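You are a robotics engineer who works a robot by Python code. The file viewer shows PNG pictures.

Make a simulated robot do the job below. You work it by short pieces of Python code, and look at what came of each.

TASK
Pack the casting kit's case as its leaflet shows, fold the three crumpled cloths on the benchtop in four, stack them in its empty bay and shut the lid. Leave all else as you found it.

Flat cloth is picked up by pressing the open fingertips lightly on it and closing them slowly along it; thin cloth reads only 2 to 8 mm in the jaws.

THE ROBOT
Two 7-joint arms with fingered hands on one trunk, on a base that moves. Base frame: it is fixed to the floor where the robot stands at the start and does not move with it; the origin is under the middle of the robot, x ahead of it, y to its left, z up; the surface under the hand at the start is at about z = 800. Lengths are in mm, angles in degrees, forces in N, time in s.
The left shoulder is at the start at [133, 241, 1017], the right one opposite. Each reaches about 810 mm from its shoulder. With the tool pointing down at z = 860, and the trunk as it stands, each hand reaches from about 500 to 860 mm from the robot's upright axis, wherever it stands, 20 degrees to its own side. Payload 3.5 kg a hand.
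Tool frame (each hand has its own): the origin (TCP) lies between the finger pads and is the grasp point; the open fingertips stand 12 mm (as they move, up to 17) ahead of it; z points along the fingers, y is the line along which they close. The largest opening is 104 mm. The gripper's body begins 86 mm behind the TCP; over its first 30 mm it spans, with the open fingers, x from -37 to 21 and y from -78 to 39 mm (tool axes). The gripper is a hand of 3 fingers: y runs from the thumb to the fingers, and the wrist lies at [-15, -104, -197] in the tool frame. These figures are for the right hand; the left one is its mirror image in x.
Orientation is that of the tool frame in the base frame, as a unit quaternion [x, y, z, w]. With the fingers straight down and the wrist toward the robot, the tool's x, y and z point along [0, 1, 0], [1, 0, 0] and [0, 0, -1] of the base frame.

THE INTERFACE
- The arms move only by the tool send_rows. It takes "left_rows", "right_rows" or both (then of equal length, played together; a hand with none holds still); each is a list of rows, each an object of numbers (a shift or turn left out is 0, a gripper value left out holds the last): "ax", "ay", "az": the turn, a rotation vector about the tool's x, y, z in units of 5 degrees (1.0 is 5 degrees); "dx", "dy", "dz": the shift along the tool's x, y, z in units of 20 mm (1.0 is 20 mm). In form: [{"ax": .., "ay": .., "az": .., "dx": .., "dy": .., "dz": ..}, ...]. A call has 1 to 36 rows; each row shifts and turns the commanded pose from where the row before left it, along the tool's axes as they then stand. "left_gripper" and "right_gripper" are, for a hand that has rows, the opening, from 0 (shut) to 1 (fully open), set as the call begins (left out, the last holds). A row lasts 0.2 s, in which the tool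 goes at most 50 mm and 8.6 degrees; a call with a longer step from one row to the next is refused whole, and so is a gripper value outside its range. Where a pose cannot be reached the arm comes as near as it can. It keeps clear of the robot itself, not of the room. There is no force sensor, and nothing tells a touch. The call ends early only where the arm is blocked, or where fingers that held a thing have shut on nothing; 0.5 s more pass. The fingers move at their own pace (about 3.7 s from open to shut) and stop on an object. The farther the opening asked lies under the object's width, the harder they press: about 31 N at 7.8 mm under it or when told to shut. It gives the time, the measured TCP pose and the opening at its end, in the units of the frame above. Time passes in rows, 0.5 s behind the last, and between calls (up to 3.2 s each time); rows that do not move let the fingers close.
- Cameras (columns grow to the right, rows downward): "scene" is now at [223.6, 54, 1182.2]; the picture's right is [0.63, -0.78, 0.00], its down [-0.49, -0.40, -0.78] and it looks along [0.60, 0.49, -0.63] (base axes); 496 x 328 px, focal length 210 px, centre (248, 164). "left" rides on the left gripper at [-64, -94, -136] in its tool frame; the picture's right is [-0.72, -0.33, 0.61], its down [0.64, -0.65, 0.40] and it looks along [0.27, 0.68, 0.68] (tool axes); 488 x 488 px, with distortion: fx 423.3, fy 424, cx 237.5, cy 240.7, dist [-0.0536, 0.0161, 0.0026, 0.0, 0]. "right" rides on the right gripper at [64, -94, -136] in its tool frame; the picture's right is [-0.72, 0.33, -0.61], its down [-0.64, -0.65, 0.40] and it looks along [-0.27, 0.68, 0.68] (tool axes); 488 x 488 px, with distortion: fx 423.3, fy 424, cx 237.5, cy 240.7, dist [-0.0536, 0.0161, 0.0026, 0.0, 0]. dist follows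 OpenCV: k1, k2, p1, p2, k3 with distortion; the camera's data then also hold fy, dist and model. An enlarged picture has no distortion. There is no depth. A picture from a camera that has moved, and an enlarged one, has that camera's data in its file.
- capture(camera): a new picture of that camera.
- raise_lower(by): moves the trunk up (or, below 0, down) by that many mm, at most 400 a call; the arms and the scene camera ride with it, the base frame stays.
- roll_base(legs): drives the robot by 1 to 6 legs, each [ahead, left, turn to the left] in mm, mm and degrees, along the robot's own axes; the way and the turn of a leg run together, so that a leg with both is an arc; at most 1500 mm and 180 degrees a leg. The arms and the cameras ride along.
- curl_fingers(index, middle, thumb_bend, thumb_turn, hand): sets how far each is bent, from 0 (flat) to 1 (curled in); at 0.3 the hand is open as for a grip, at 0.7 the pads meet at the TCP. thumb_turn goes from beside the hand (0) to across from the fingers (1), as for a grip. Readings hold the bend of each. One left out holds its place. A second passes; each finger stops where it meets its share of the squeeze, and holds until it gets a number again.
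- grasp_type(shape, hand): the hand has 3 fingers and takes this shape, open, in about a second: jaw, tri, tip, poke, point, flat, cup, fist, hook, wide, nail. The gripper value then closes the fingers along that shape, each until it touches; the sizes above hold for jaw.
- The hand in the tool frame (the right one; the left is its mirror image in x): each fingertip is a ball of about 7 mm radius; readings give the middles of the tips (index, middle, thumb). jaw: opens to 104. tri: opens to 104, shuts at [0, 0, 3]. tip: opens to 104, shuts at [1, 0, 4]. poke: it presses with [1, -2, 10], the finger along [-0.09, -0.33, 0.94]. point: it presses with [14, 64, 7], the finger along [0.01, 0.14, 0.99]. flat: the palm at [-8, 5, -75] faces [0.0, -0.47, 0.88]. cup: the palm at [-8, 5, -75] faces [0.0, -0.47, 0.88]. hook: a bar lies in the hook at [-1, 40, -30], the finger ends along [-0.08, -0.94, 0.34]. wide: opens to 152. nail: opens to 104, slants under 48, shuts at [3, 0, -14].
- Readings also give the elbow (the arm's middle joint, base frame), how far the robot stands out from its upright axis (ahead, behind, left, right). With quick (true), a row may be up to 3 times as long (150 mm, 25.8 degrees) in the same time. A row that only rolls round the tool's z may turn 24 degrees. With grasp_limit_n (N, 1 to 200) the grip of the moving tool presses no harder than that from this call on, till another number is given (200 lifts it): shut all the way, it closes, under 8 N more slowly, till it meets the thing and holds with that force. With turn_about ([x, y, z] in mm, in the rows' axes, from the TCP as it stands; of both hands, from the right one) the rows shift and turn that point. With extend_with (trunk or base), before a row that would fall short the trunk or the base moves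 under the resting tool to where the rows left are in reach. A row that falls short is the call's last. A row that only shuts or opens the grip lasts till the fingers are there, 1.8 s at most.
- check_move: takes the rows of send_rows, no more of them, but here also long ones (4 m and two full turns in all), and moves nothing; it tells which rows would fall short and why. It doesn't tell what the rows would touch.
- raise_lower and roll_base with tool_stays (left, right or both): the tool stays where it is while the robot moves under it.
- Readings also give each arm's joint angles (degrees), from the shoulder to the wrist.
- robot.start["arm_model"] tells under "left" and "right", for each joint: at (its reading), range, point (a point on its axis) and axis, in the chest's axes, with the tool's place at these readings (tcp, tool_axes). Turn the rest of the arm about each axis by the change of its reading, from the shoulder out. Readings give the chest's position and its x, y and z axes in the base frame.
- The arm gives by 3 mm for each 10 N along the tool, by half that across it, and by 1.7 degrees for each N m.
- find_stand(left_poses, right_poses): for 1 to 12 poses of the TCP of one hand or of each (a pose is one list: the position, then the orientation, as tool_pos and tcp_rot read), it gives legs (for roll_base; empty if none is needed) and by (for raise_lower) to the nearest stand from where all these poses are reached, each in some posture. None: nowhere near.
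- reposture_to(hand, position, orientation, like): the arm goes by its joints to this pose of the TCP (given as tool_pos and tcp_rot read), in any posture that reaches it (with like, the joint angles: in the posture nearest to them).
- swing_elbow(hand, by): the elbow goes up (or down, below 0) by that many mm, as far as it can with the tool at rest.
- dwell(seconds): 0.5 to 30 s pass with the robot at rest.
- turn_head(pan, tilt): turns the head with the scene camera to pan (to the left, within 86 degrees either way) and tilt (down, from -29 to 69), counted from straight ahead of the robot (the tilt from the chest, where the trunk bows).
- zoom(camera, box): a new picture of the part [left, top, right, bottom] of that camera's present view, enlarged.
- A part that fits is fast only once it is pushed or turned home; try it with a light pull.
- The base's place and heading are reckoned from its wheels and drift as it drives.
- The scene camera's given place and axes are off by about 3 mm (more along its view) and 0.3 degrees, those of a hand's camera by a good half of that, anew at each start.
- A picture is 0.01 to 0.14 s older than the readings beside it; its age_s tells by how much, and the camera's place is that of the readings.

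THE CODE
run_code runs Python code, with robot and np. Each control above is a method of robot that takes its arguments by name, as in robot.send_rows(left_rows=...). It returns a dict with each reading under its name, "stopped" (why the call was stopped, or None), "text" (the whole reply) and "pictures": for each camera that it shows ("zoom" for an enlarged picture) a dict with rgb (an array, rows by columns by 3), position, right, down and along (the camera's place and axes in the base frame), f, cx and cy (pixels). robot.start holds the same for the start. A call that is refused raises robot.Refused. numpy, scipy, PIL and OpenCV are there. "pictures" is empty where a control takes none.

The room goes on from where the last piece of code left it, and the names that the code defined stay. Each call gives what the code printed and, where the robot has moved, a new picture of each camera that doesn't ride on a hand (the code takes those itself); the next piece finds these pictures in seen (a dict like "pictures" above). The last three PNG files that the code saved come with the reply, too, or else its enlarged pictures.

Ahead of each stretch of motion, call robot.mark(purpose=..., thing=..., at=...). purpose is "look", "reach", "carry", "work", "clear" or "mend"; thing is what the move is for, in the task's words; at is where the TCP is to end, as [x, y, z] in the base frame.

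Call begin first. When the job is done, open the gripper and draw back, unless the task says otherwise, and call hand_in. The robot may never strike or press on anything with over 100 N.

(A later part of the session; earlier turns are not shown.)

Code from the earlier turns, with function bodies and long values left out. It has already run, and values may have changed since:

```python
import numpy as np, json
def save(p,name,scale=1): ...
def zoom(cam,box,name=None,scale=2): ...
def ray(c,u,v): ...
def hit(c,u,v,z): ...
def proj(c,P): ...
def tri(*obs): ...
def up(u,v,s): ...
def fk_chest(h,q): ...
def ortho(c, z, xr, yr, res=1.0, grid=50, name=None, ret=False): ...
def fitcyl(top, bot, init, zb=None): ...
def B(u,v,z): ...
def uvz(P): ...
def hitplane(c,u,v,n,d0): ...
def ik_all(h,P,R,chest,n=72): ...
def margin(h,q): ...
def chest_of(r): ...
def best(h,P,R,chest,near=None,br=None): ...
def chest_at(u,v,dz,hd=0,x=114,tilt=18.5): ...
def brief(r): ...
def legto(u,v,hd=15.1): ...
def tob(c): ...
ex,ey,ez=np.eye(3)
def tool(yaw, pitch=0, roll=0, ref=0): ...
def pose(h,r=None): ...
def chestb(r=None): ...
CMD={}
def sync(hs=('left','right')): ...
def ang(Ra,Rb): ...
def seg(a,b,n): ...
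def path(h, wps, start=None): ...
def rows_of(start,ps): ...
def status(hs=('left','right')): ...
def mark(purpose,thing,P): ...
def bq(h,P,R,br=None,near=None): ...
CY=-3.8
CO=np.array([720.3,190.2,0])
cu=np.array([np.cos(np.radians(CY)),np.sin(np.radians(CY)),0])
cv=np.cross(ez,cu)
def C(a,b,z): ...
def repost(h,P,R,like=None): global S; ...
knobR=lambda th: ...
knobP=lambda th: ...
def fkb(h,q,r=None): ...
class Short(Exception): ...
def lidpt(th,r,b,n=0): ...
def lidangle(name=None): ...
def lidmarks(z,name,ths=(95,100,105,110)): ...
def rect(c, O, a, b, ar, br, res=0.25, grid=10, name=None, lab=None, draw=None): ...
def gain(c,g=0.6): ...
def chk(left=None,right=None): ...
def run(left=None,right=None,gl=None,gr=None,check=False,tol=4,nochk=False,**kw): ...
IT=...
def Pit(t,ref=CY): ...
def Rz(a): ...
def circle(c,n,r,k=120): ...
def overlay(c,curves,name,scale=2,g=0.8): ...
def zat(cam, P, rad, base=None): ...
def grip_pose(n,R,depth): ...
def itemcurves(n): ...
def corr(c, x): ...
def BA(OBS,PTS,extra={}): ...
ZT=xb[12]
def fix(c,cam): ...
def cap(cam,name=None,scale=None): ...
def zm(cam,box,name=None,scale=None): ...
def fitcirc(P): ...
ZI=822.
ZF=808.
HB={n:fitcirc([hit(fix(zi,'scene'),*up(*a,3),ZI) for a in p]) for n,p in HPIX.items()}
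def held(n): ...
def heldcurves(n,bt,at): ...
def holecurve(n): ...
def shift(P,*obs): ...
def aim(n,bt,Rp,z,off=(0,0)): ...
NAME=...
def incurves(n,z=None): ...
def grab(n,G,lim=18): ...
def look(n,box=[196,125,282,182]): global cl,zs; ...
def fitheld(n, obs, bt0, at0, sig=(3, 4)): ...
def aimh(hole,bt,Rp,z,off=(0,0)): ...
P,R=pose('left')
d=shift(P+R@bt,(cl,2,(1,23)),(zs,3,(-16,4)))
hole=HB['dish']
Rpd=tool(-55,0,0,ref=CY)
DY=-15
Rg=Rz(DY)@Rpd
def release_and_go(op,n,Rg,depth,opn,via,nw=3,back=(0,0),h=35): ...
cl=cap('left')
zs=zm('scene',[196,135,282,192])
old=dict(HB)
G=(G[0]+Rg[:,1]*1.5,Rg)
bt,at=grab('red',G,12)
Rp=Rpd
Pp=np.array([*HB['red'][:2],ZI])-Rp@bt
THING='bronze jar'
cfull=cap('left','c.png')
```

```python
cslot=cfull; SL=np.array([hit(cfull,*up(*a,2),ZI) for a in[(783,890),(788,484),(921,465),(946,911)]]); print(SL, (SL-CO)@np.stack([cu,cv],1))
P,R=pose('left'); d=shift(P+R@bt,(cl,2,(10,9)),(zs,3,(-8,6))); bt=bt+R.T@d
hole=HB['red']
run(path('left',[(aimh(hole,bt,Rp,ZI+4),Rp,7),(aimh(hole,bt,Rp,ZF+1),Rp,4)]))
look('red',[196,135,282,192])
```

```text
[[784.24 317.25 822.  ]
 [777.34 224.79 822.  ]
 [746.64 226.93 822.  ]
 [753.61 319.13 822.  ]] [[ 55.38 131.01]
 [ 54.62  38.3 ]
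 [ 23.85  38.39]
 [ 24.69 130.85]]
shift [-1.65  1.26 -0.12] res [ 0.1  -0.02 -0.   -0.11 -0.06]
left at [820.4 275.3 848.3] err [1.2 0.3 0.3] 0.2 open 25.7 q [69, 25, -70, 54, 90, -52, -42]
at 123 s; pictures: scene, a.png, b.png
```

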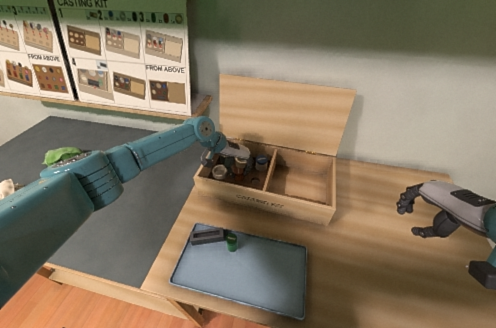

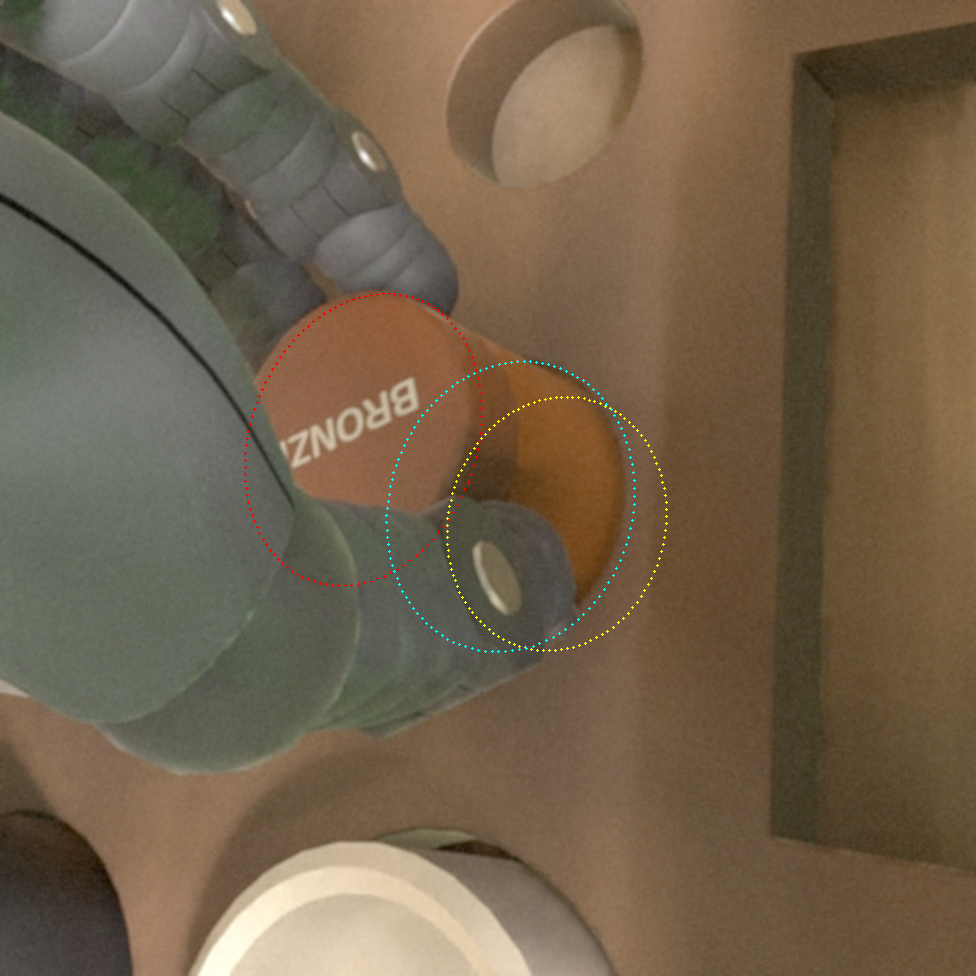

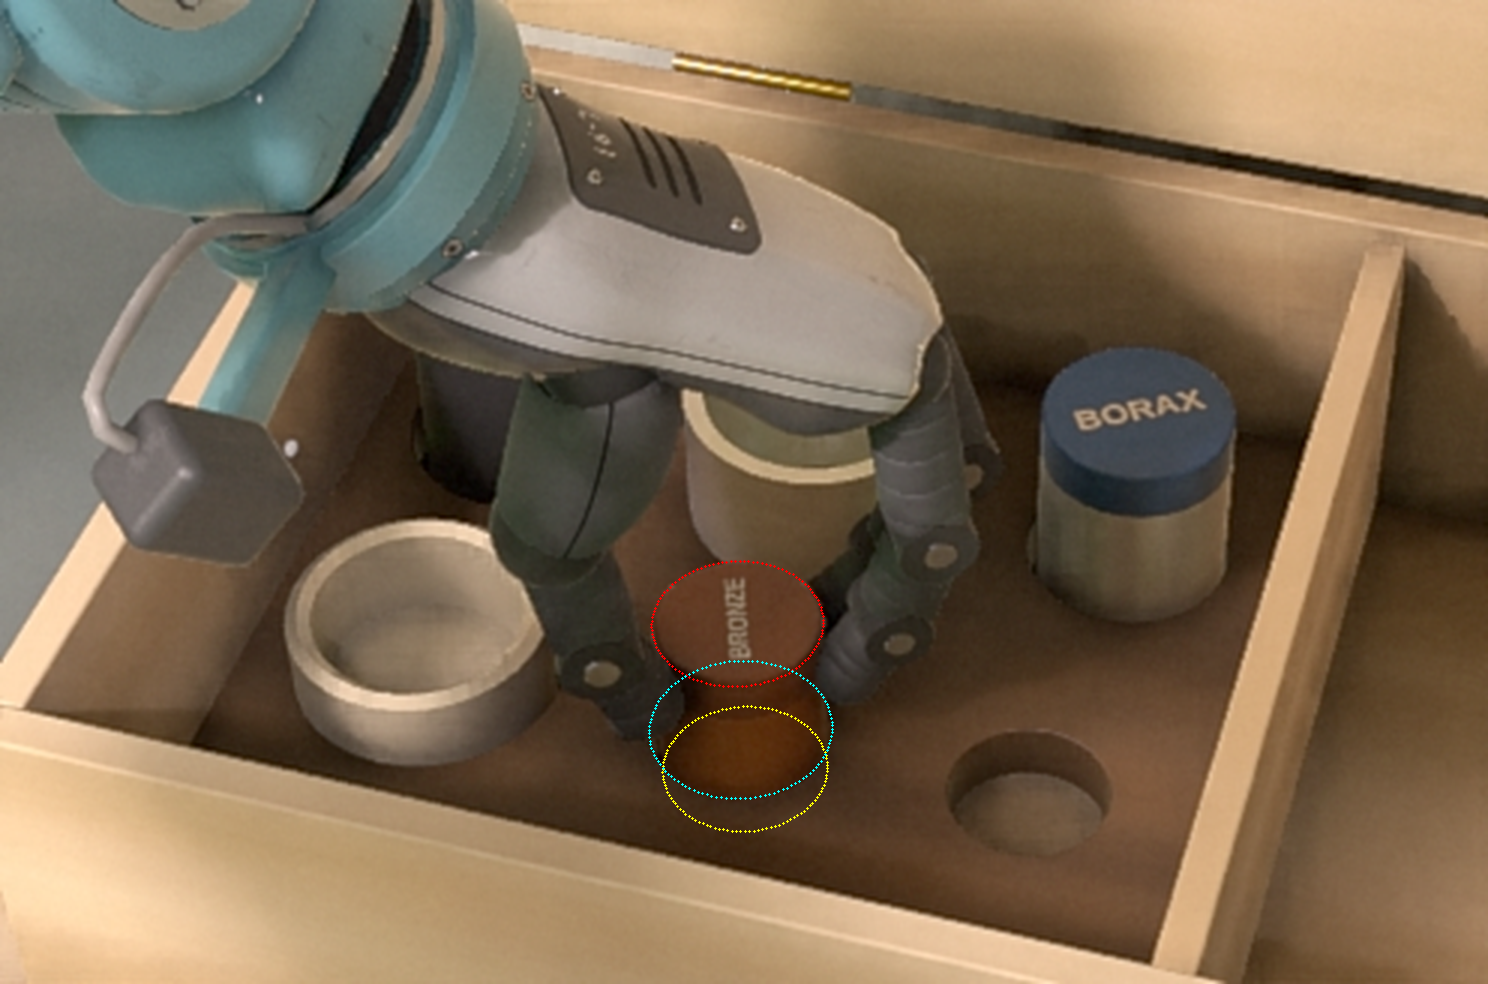

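```python
IT['green']['p']=(581.3,239.5); Rpd=tool(-18,0,0,ref=CY); DY=-10; Rg=Rz(DY)@Rpd
G=release_and_go(39,'green',Rg,9,52,[((680,250,925),tool(-40,0),40),((610,241,903),Rg,40)])
cl=cap('left'); overlay(cl,itemcurves('green'),'a.png')
zs=zm('scene',[196,135,282,192]); overlay(zs,incurves('red')+holecurve('green'),'b.png',3)
```

```text
left at [584.7 237.2 884.2] err [ 0.2 -1.  -0.3] 0.2 open 51.6 q [55, 49, -79, 133, 28, -69, 54]
at 128 s; pictures: scene, a.png, b.png
```

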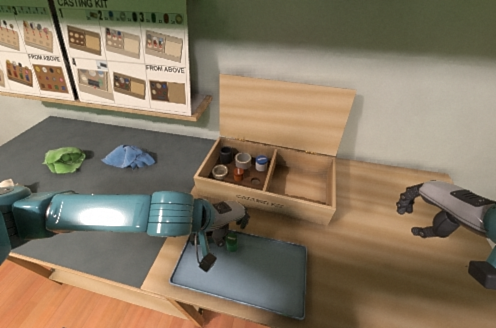

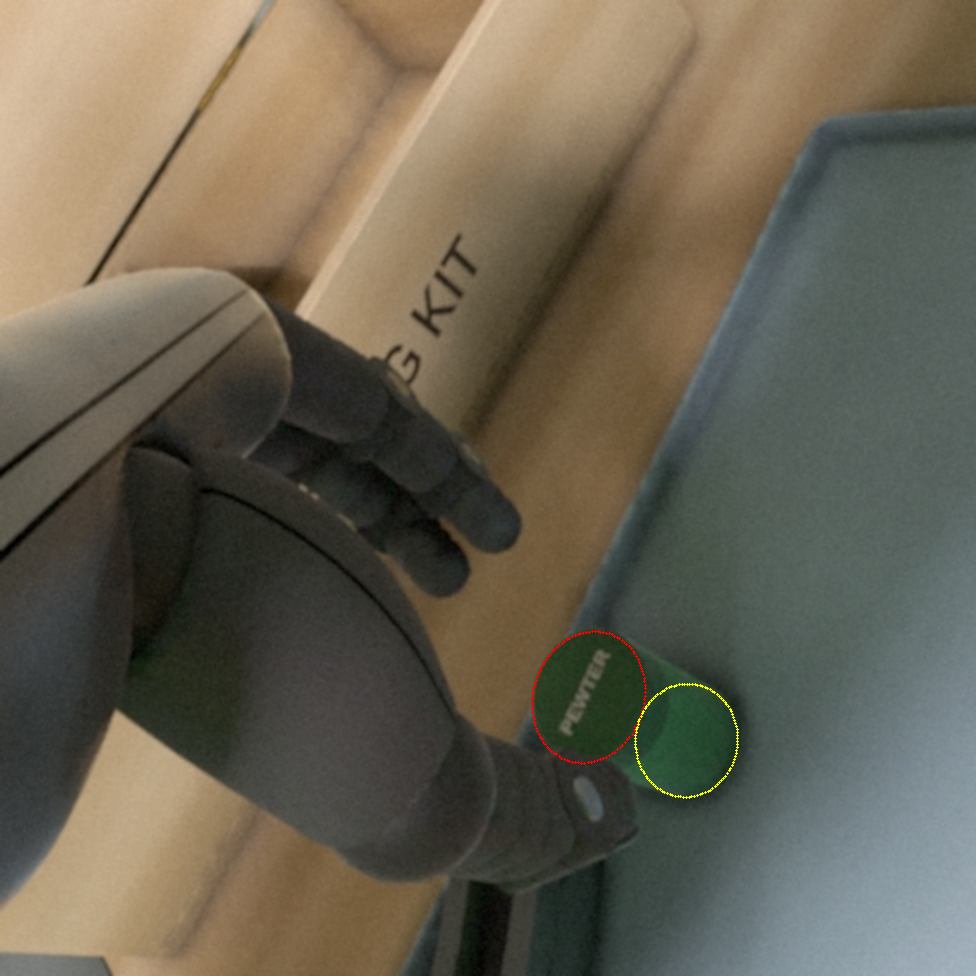

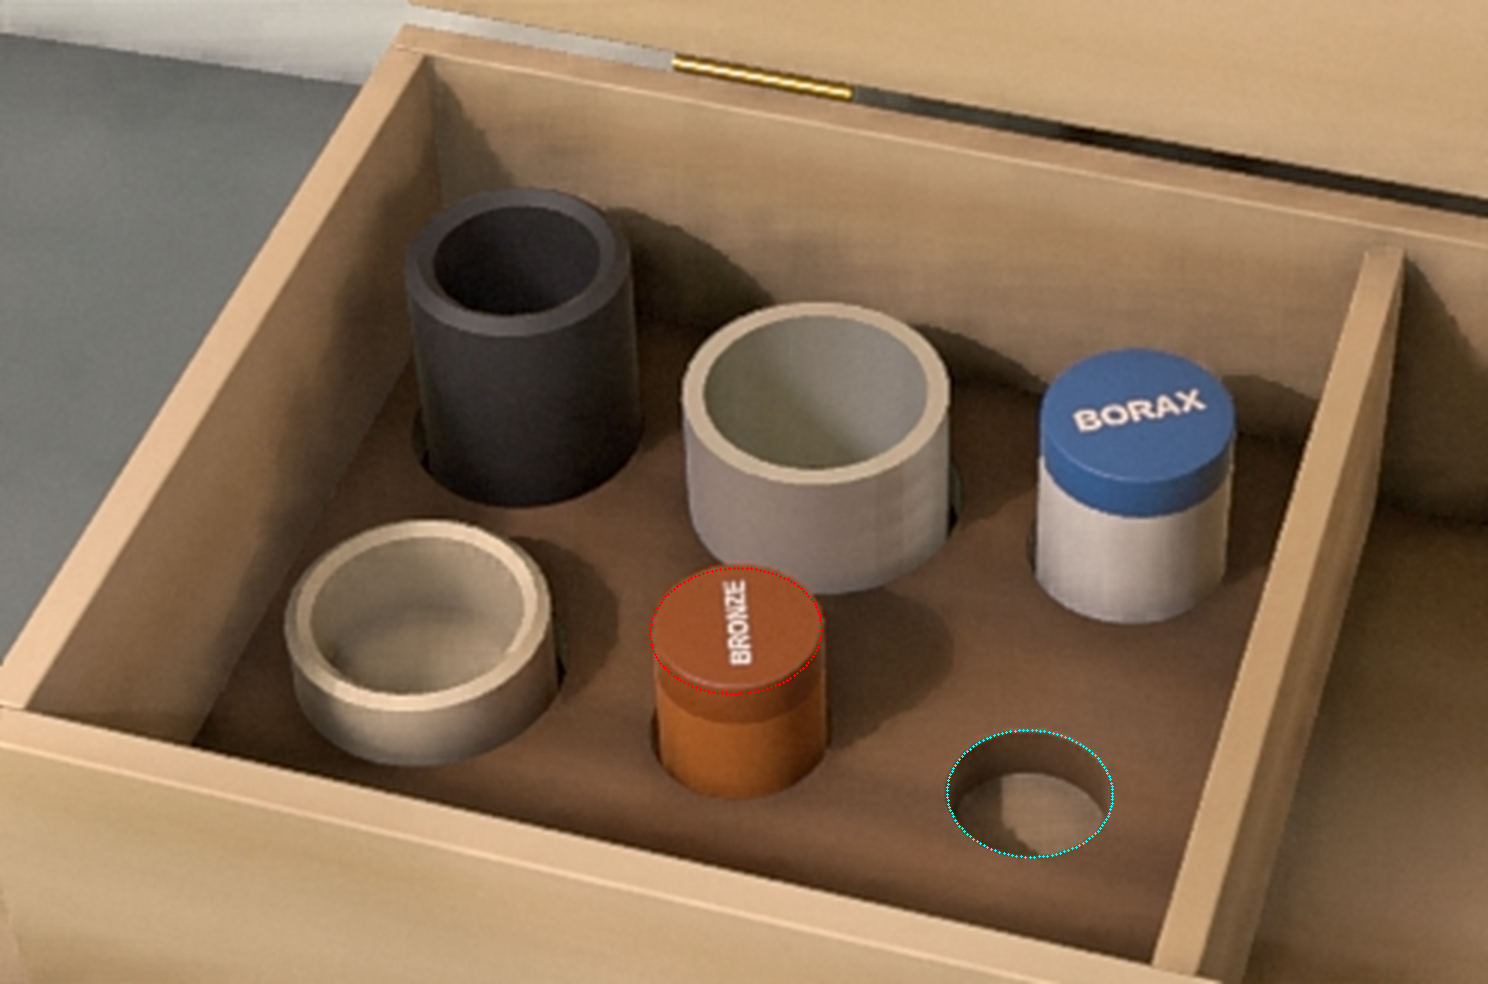

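```python
G=grip_pose('green',Rg,10); G=(G[0]+Rg[:,1]*2,Rg)
bt,at=grab('green',G,12)
Rp=Rpd; Pp=np.array([*HB['green'][:2],ZI])-Rp@bt
THING='pewter jar'; mark('carry',THING,Pp+[0,0,-10])
run(path('left',[(G[0]+[2,0,32],Rg,15),((620,232,925),Rg,30),((690,226,950),Rz(5)@Rg,35),((772,220,944),Rp,35),(Pp+[-8,0,55],Rp,30),(Pp+[0,0,17],Rp,18)]))
look('green',[196,135,282,192])
```

```text
left at [583.  236.2 848.2] err [ 0.8 -0.9 -0.3] 0.2 open 22.1 q [51, 48, -80, 129, 22, -65, 54]
[[-6.3, 16.7, 3.6], [11.4, 18.4, 4.2], [-0.3, -20.8, 3.1]]
[ 1.91 -3.28 43.43] [ 0.  0. -1.]
left at [818.1 215.9 881.6] err [ 1.8 -0.1 -0.8] 0.4 open 20.6 q [69, 24, -73, 77, 45, -57, 34]
at 135 s; pictures: scene, a.png, b.png
```

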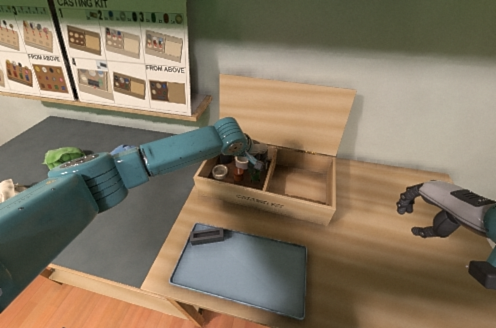

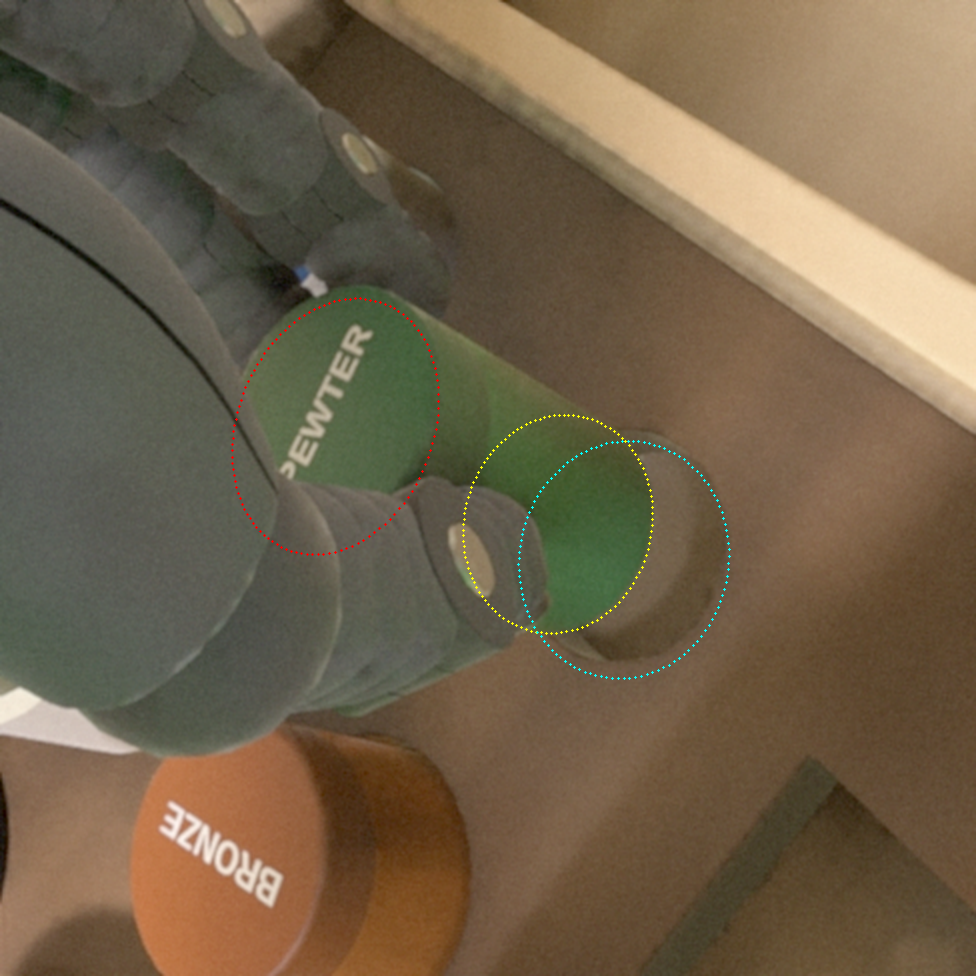

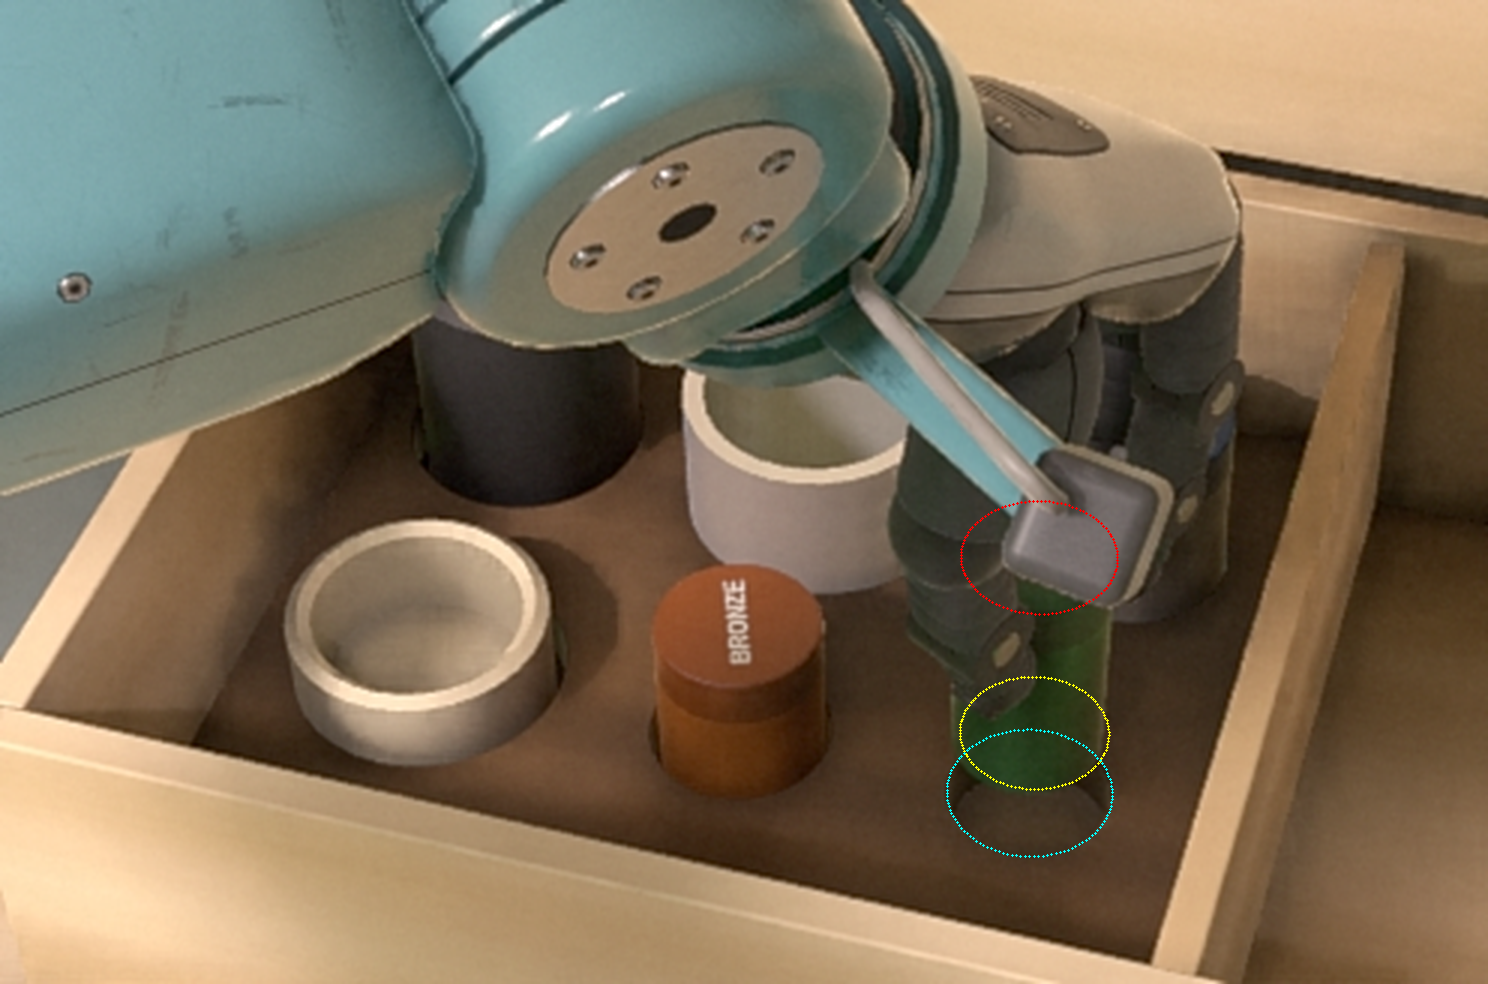

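```python
P,R=pose('left'); d=shift(P+R@bt,(cl,2,(1,13)),(zs,3,(-8,2))); bt=bt+R.T@d
hole=HB['green']
run(path('left',[(aimh(hole,bt,Rp,ZI+4),Rp,7),(aimh(hole,bt,Rp,ZF+1),Rp,4)]))
look('green',[196,135,282,192])
zt=zm('scene',[175,213,245,260]); rect(gain(zt),[0,0,833],ey,ex,(390,240),(650,530),res=0.15,name='c.png');
```

```text
shift [-1.14  1.36  0.11] res [-0.16 -0.02  0.04  0.16  0.05]
left at [817.  214.6 852.7] err [ 1.5 -0.4 -0.5] 0.4 open 20.6 q [66, 22, -73, 73, 42, -53, 34]
at 137 s; pictures: scene, a.png, b.png, c.png
```

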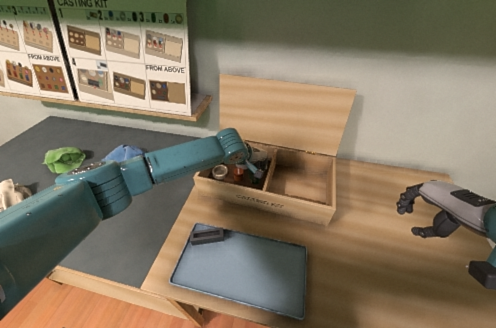

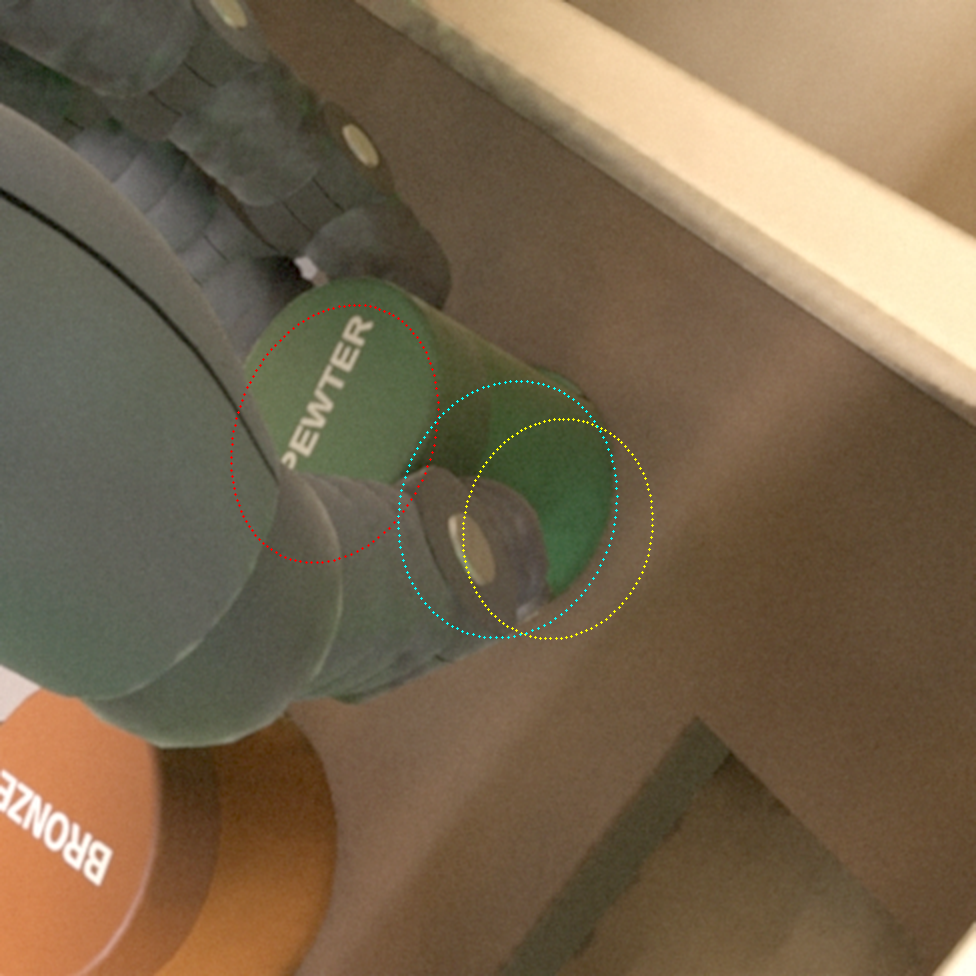

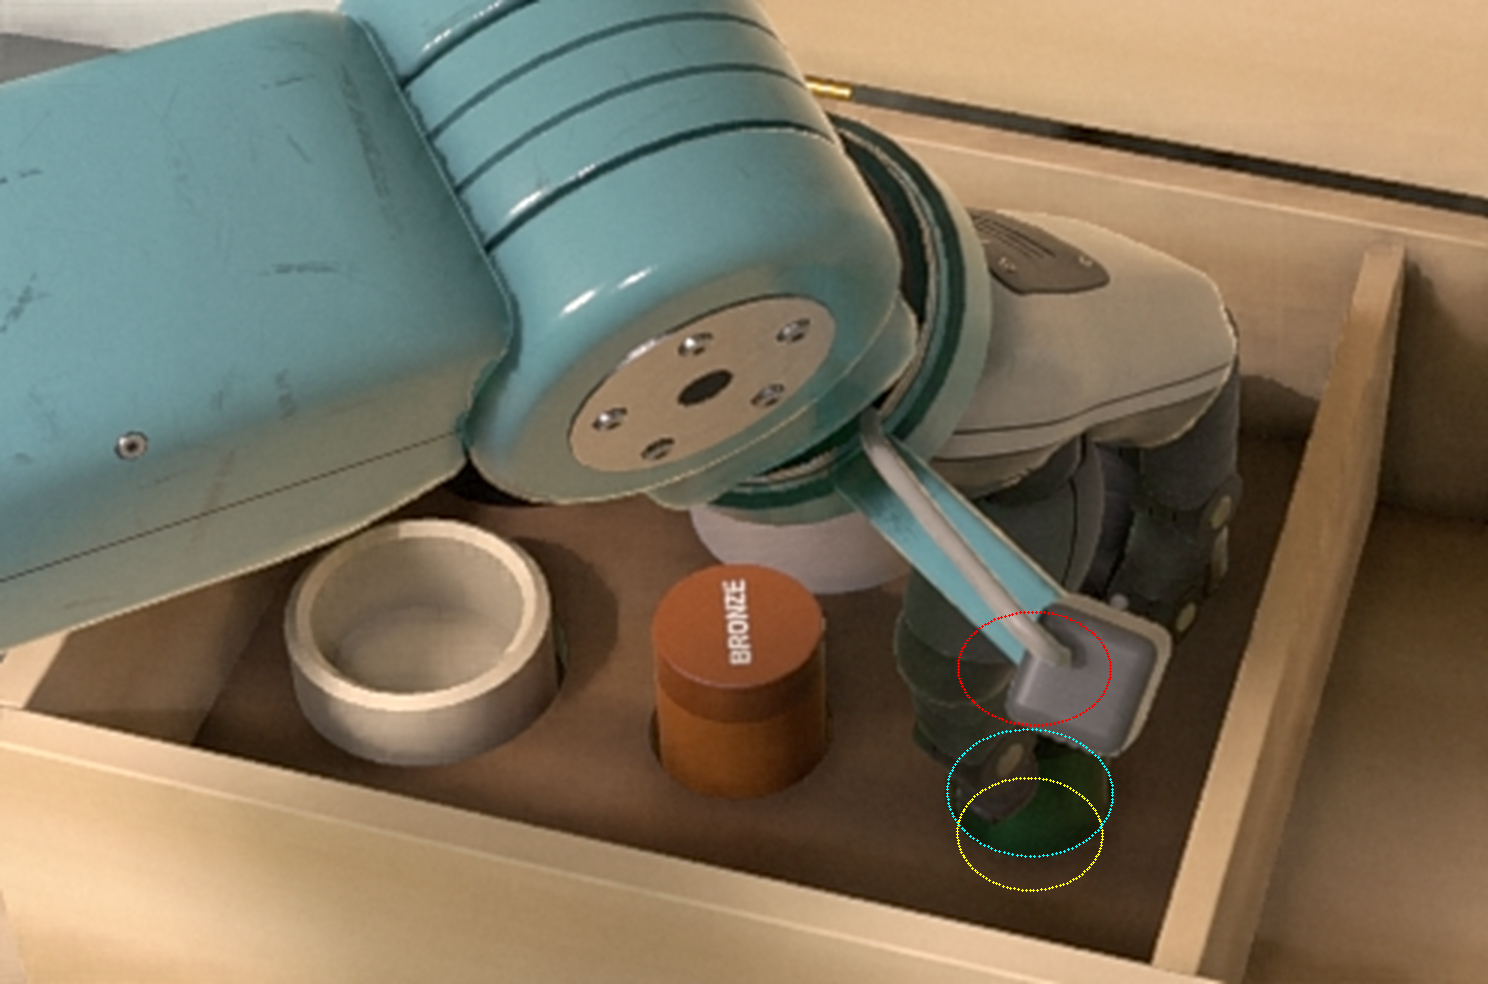

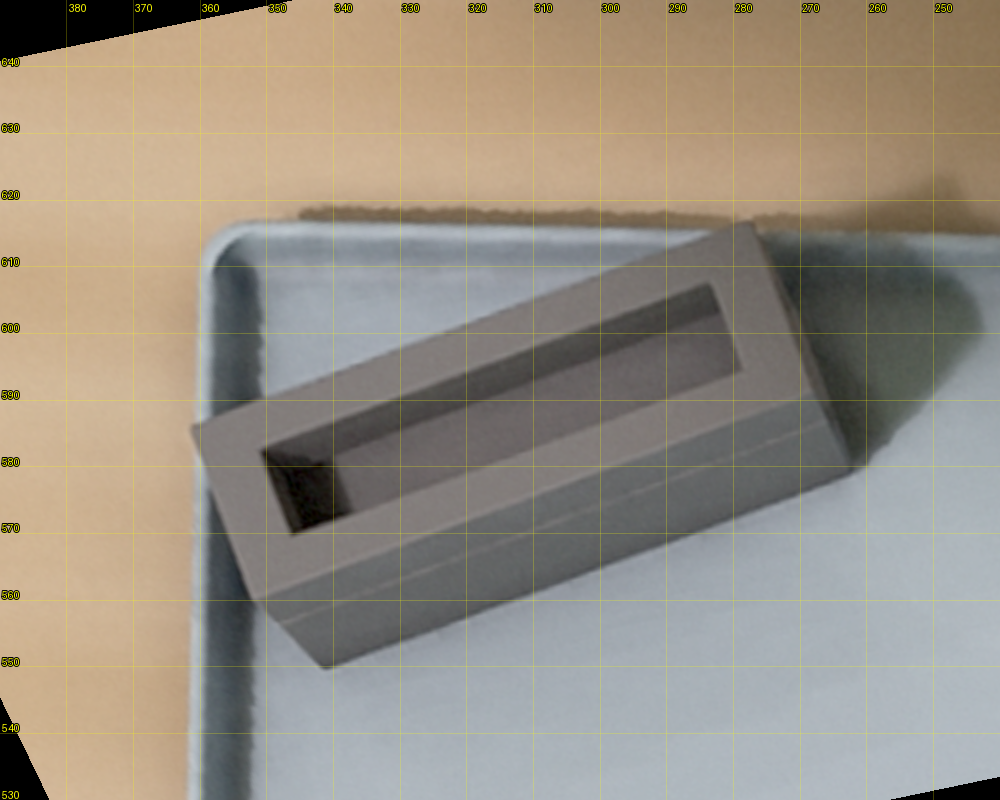

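```python
MC=np.array([588.4,314.7]); MY=-69.8; SY=-94.2; MH=28.
IT['mould']=dict(p=tuple(MC),r=45,h=MH); NAME['mould']='ingot mould'
Rpd=tool(-90,-3,0,ref=SY+90); Rg=Rz(MY-SY)@Rpd
def boxcurves(c,R,L=89.5,W=27.4,H=MH):
    out=[]
    for z,col in((H,'red'),(0,'yellow')):
        q=np.array([[W/2,L/2,z],[W/2,-L/2,z],[-W/2,-L/2,z],[-W/2,L/2,z],[W/2,L/2,z]]); t=np.linspace(0,1,25)[:,None]
        out.append((c+np.concatenate([q[i]*(1-t)+q[i+1]*t for i in range(4)])@R.T,col))
    return out
Rm=Rz(MY+90)
def grip_pose(n,R,depth,x=1.6):
    it=IT[n]; c=np.array([*it['p'],ZT+it['h']-depth]); return c-R@np.array([x,0,3.5]),R
G=release_and_go(34,'mould',Rg,7,104,[((690,275,925),tool(-45,0),30),((610,308,890),Rg,25)],h=32)
cl=cap('left'); overlay(cl,boxcurves(np.array([*MC,ZT]),Rm),'a.png')
zs=zm('scene',[196,135,282,192]); overlay(zs,incurves('red')+incurves('green'),'b.png',3)
```

```text
left at [591.8 313.4 860.6] err [ 0.7 -0.8 -0.7] 0.4 open 101.0 q [57, 63, -76, 116, 82, -44, -24]
at 142 s; pictures: scene, a.png, b.png
```

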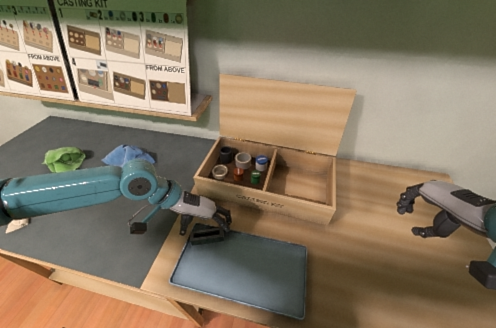

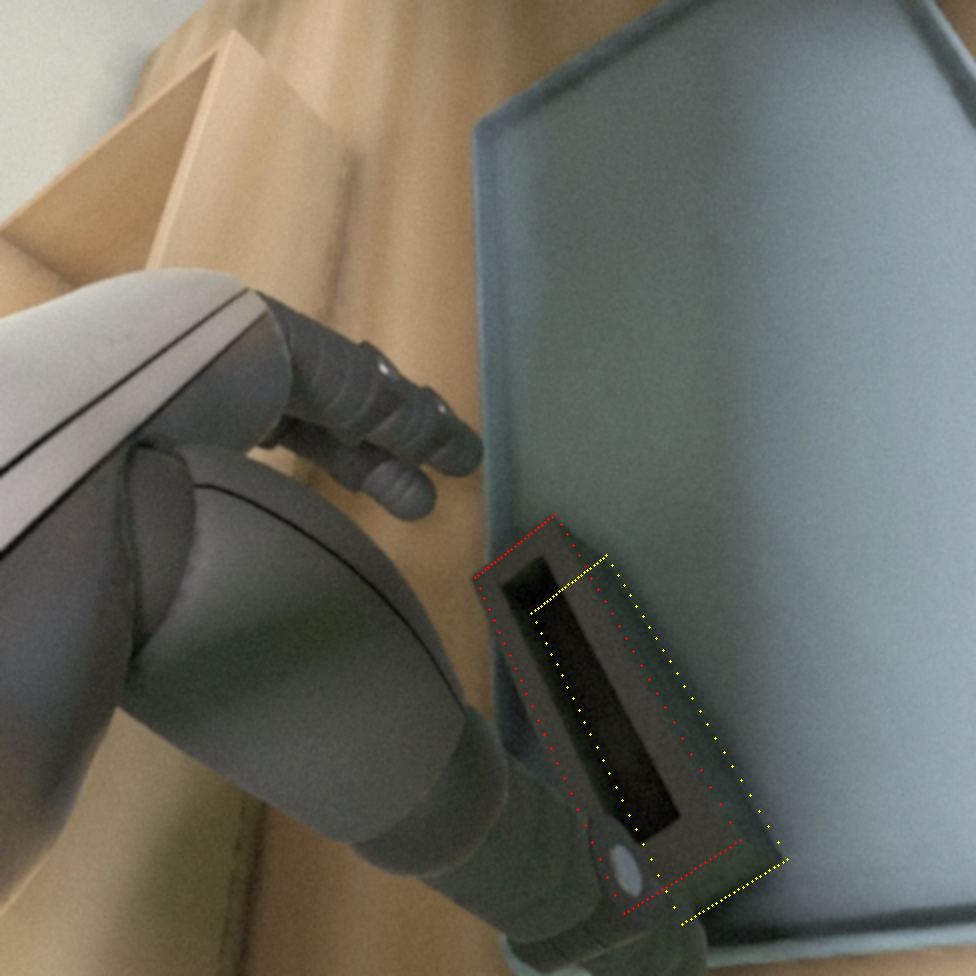

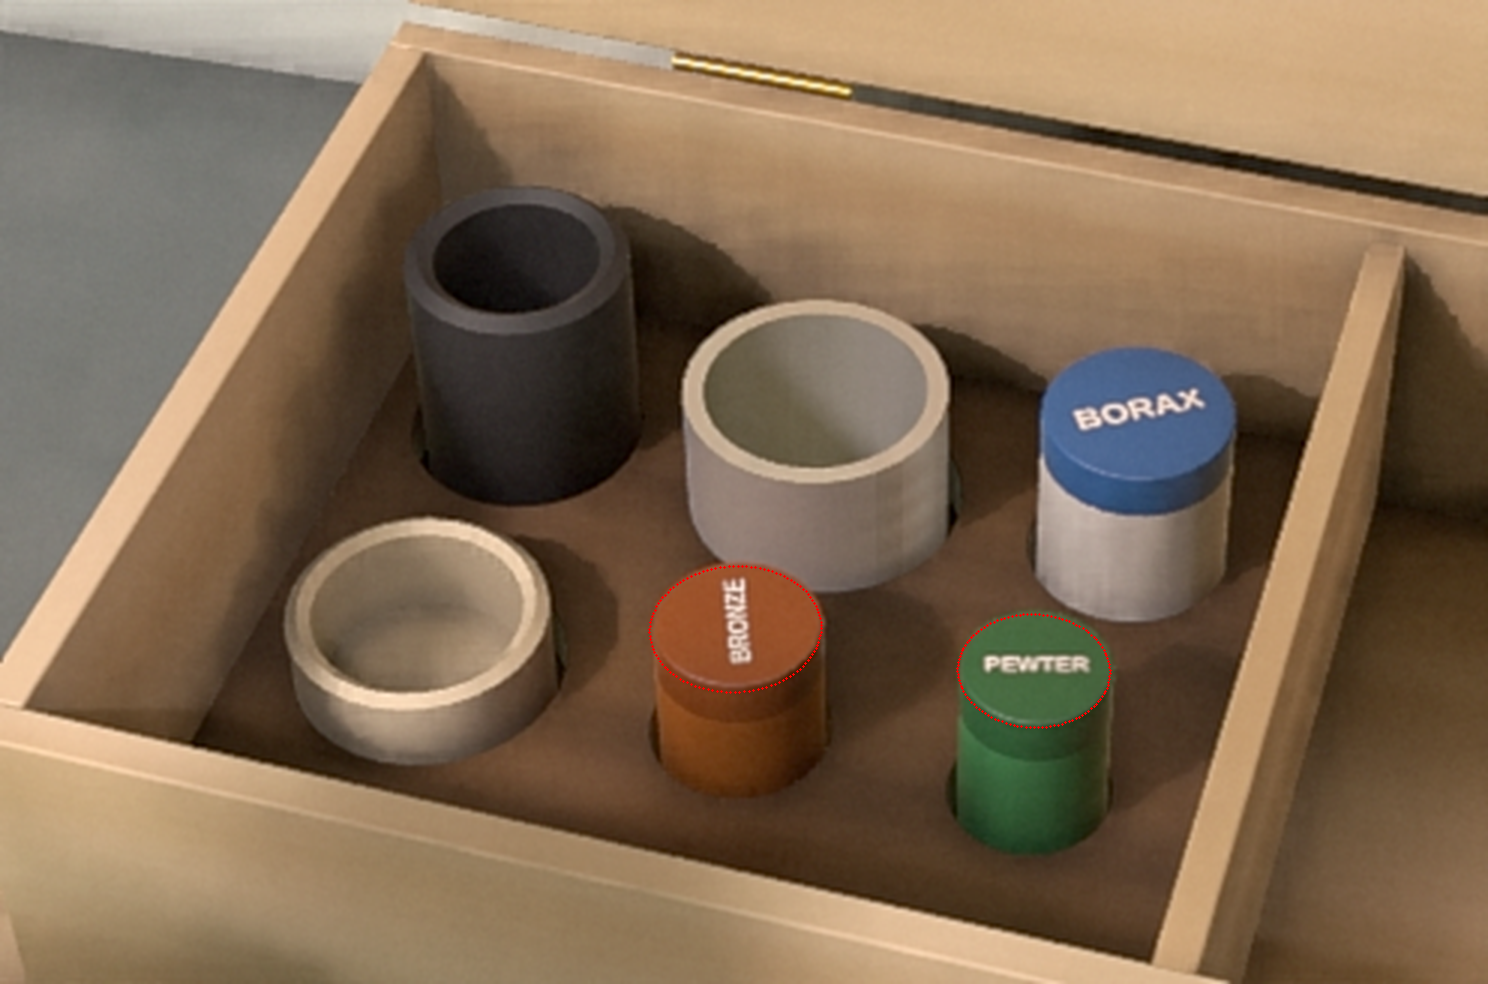

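```python
G=grip_pose('mould',Rg,7.5,x=2.0); G=(G[0]+[-.7,.8,.5],Rg)
bt,at=grab('mould',G,22)
P,R=pose('left'); Rt=R.T@Rm
SC=SL.mean(0); Rp=Rpd; Pp=SC-Rp@bt
def lookm(box=[196,145,282,202]):
    global cl,zs
    P,R=pose('left'); cv_=boxcurves(P+R@bt,R@Rt); t=np.linspace(0,1,25)[:,None]
    cv_.append((np.concatenate([SL[i]*(1-t)+SL[(i+1)%4]*t for i in range(4)]),'cyan'))
    cl=zat('left',P+R@bt,75); overlay(cl,cv_,'a.png',g=0.6)
    zs=zm('scene',box); overlay(zs,cv_,'b.png',3)
THING='ingot mould'; mark('carry',THING,Pp+[0,0,-10])
run(path('left',[(G[0]+[0,0,30],Rg,15),((620,305,905),Rz(-8)@Rg,25),((675,290,935),Rz(-18)@Rg,30),((Pp[0]-5,Pp[1],932),Rp,30),(Pp+[2,0,55],Rp,25),(Pp+[1,0,16],Rp,15)]))
lookm()
```

```text
left at [586.9 314.2 828.8] err [ 0.9 -0.7 -0.6] 0.2 open 84.5 q [55, 61, -80, 113, 80, -40, -26]
[[-5.5, 50.2, 3.6], [11.1, 51.5, 4.4], [-0.7, -48.1, 3.4]]
[ 2.82 -0.05 23.92] [-0.05  0.   -1.  ]
left at [766.1 271.8 861.8] err [ 1.2 -0.3 -0.2] 0.4 open 84.2 q [72, 22, -72, 46, 105, -74, -79]
at 149 s; pictures: scene, a.png, b.png
```

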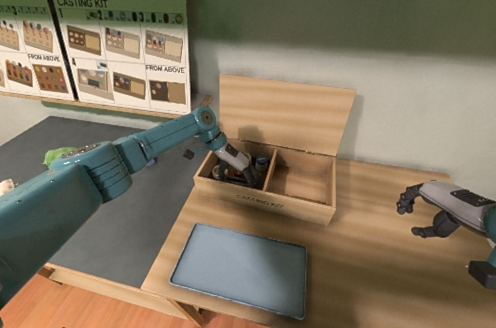

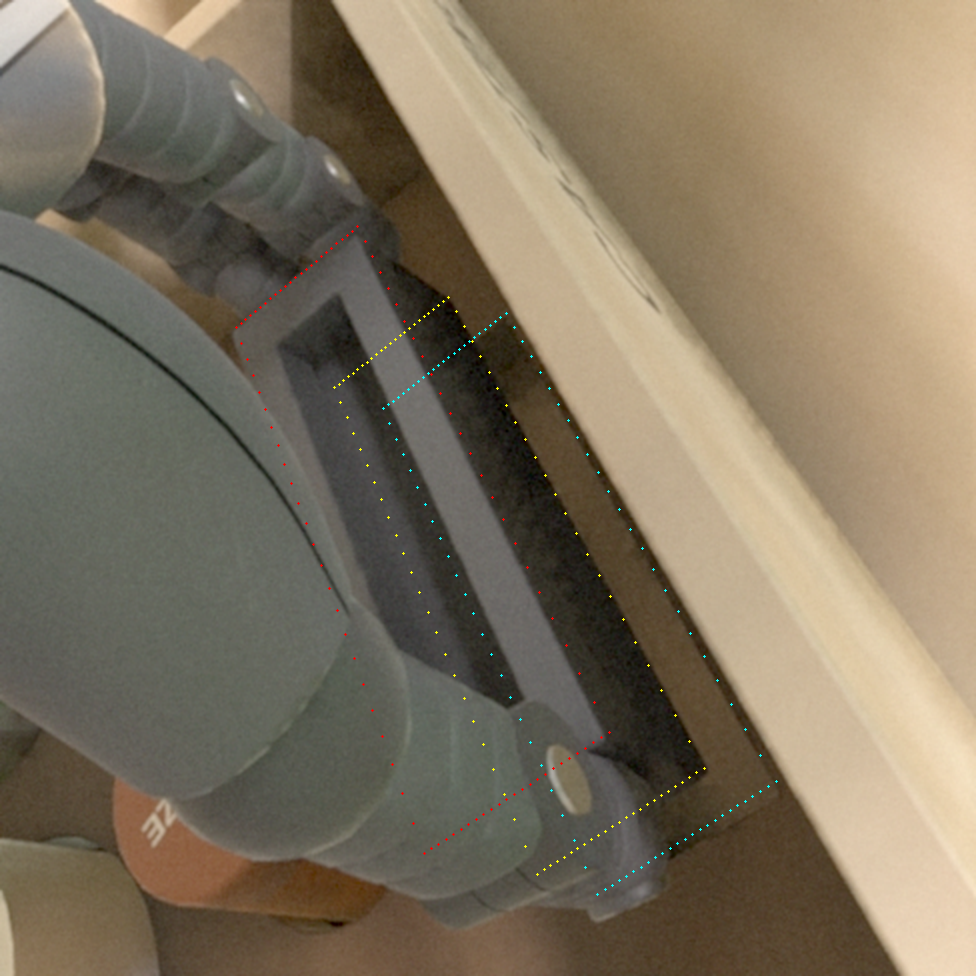

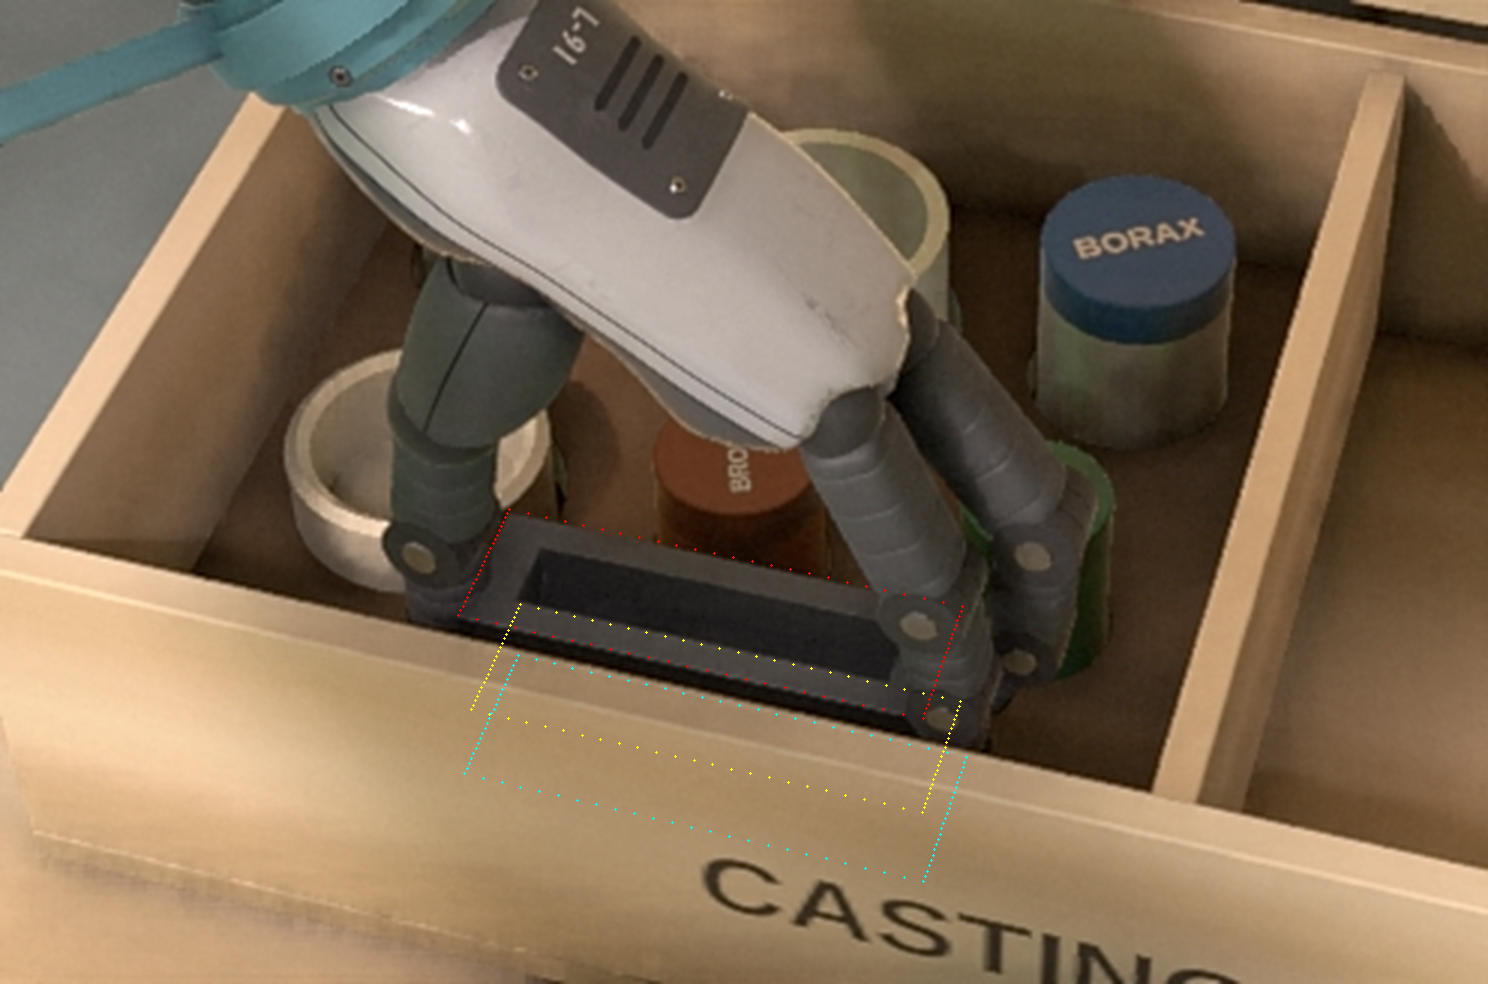

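```python
P,R=pose('left'); d=shift(P+R@bt,(cl,2,(-1,-10))); bt=bt+R.T@d
run(path('left',[(aimh(SC,bt,Rp,ZI+4),Rp,6),(aimh(SC,bt,Rp,ZF+2),Rp,3.5)]))
lookm()
```

```text
shift [-0.67 -1.48 -0.  ] res [-0.  0. -0.]
left at [764.9 273.6 834.8] err [ 1.5 -0.2  0.5] 0.4 open 84.0 q [70, 20, -71, 41, 105, -73, -83]
at 150 s; pictures: scene, a.png, b.png
```

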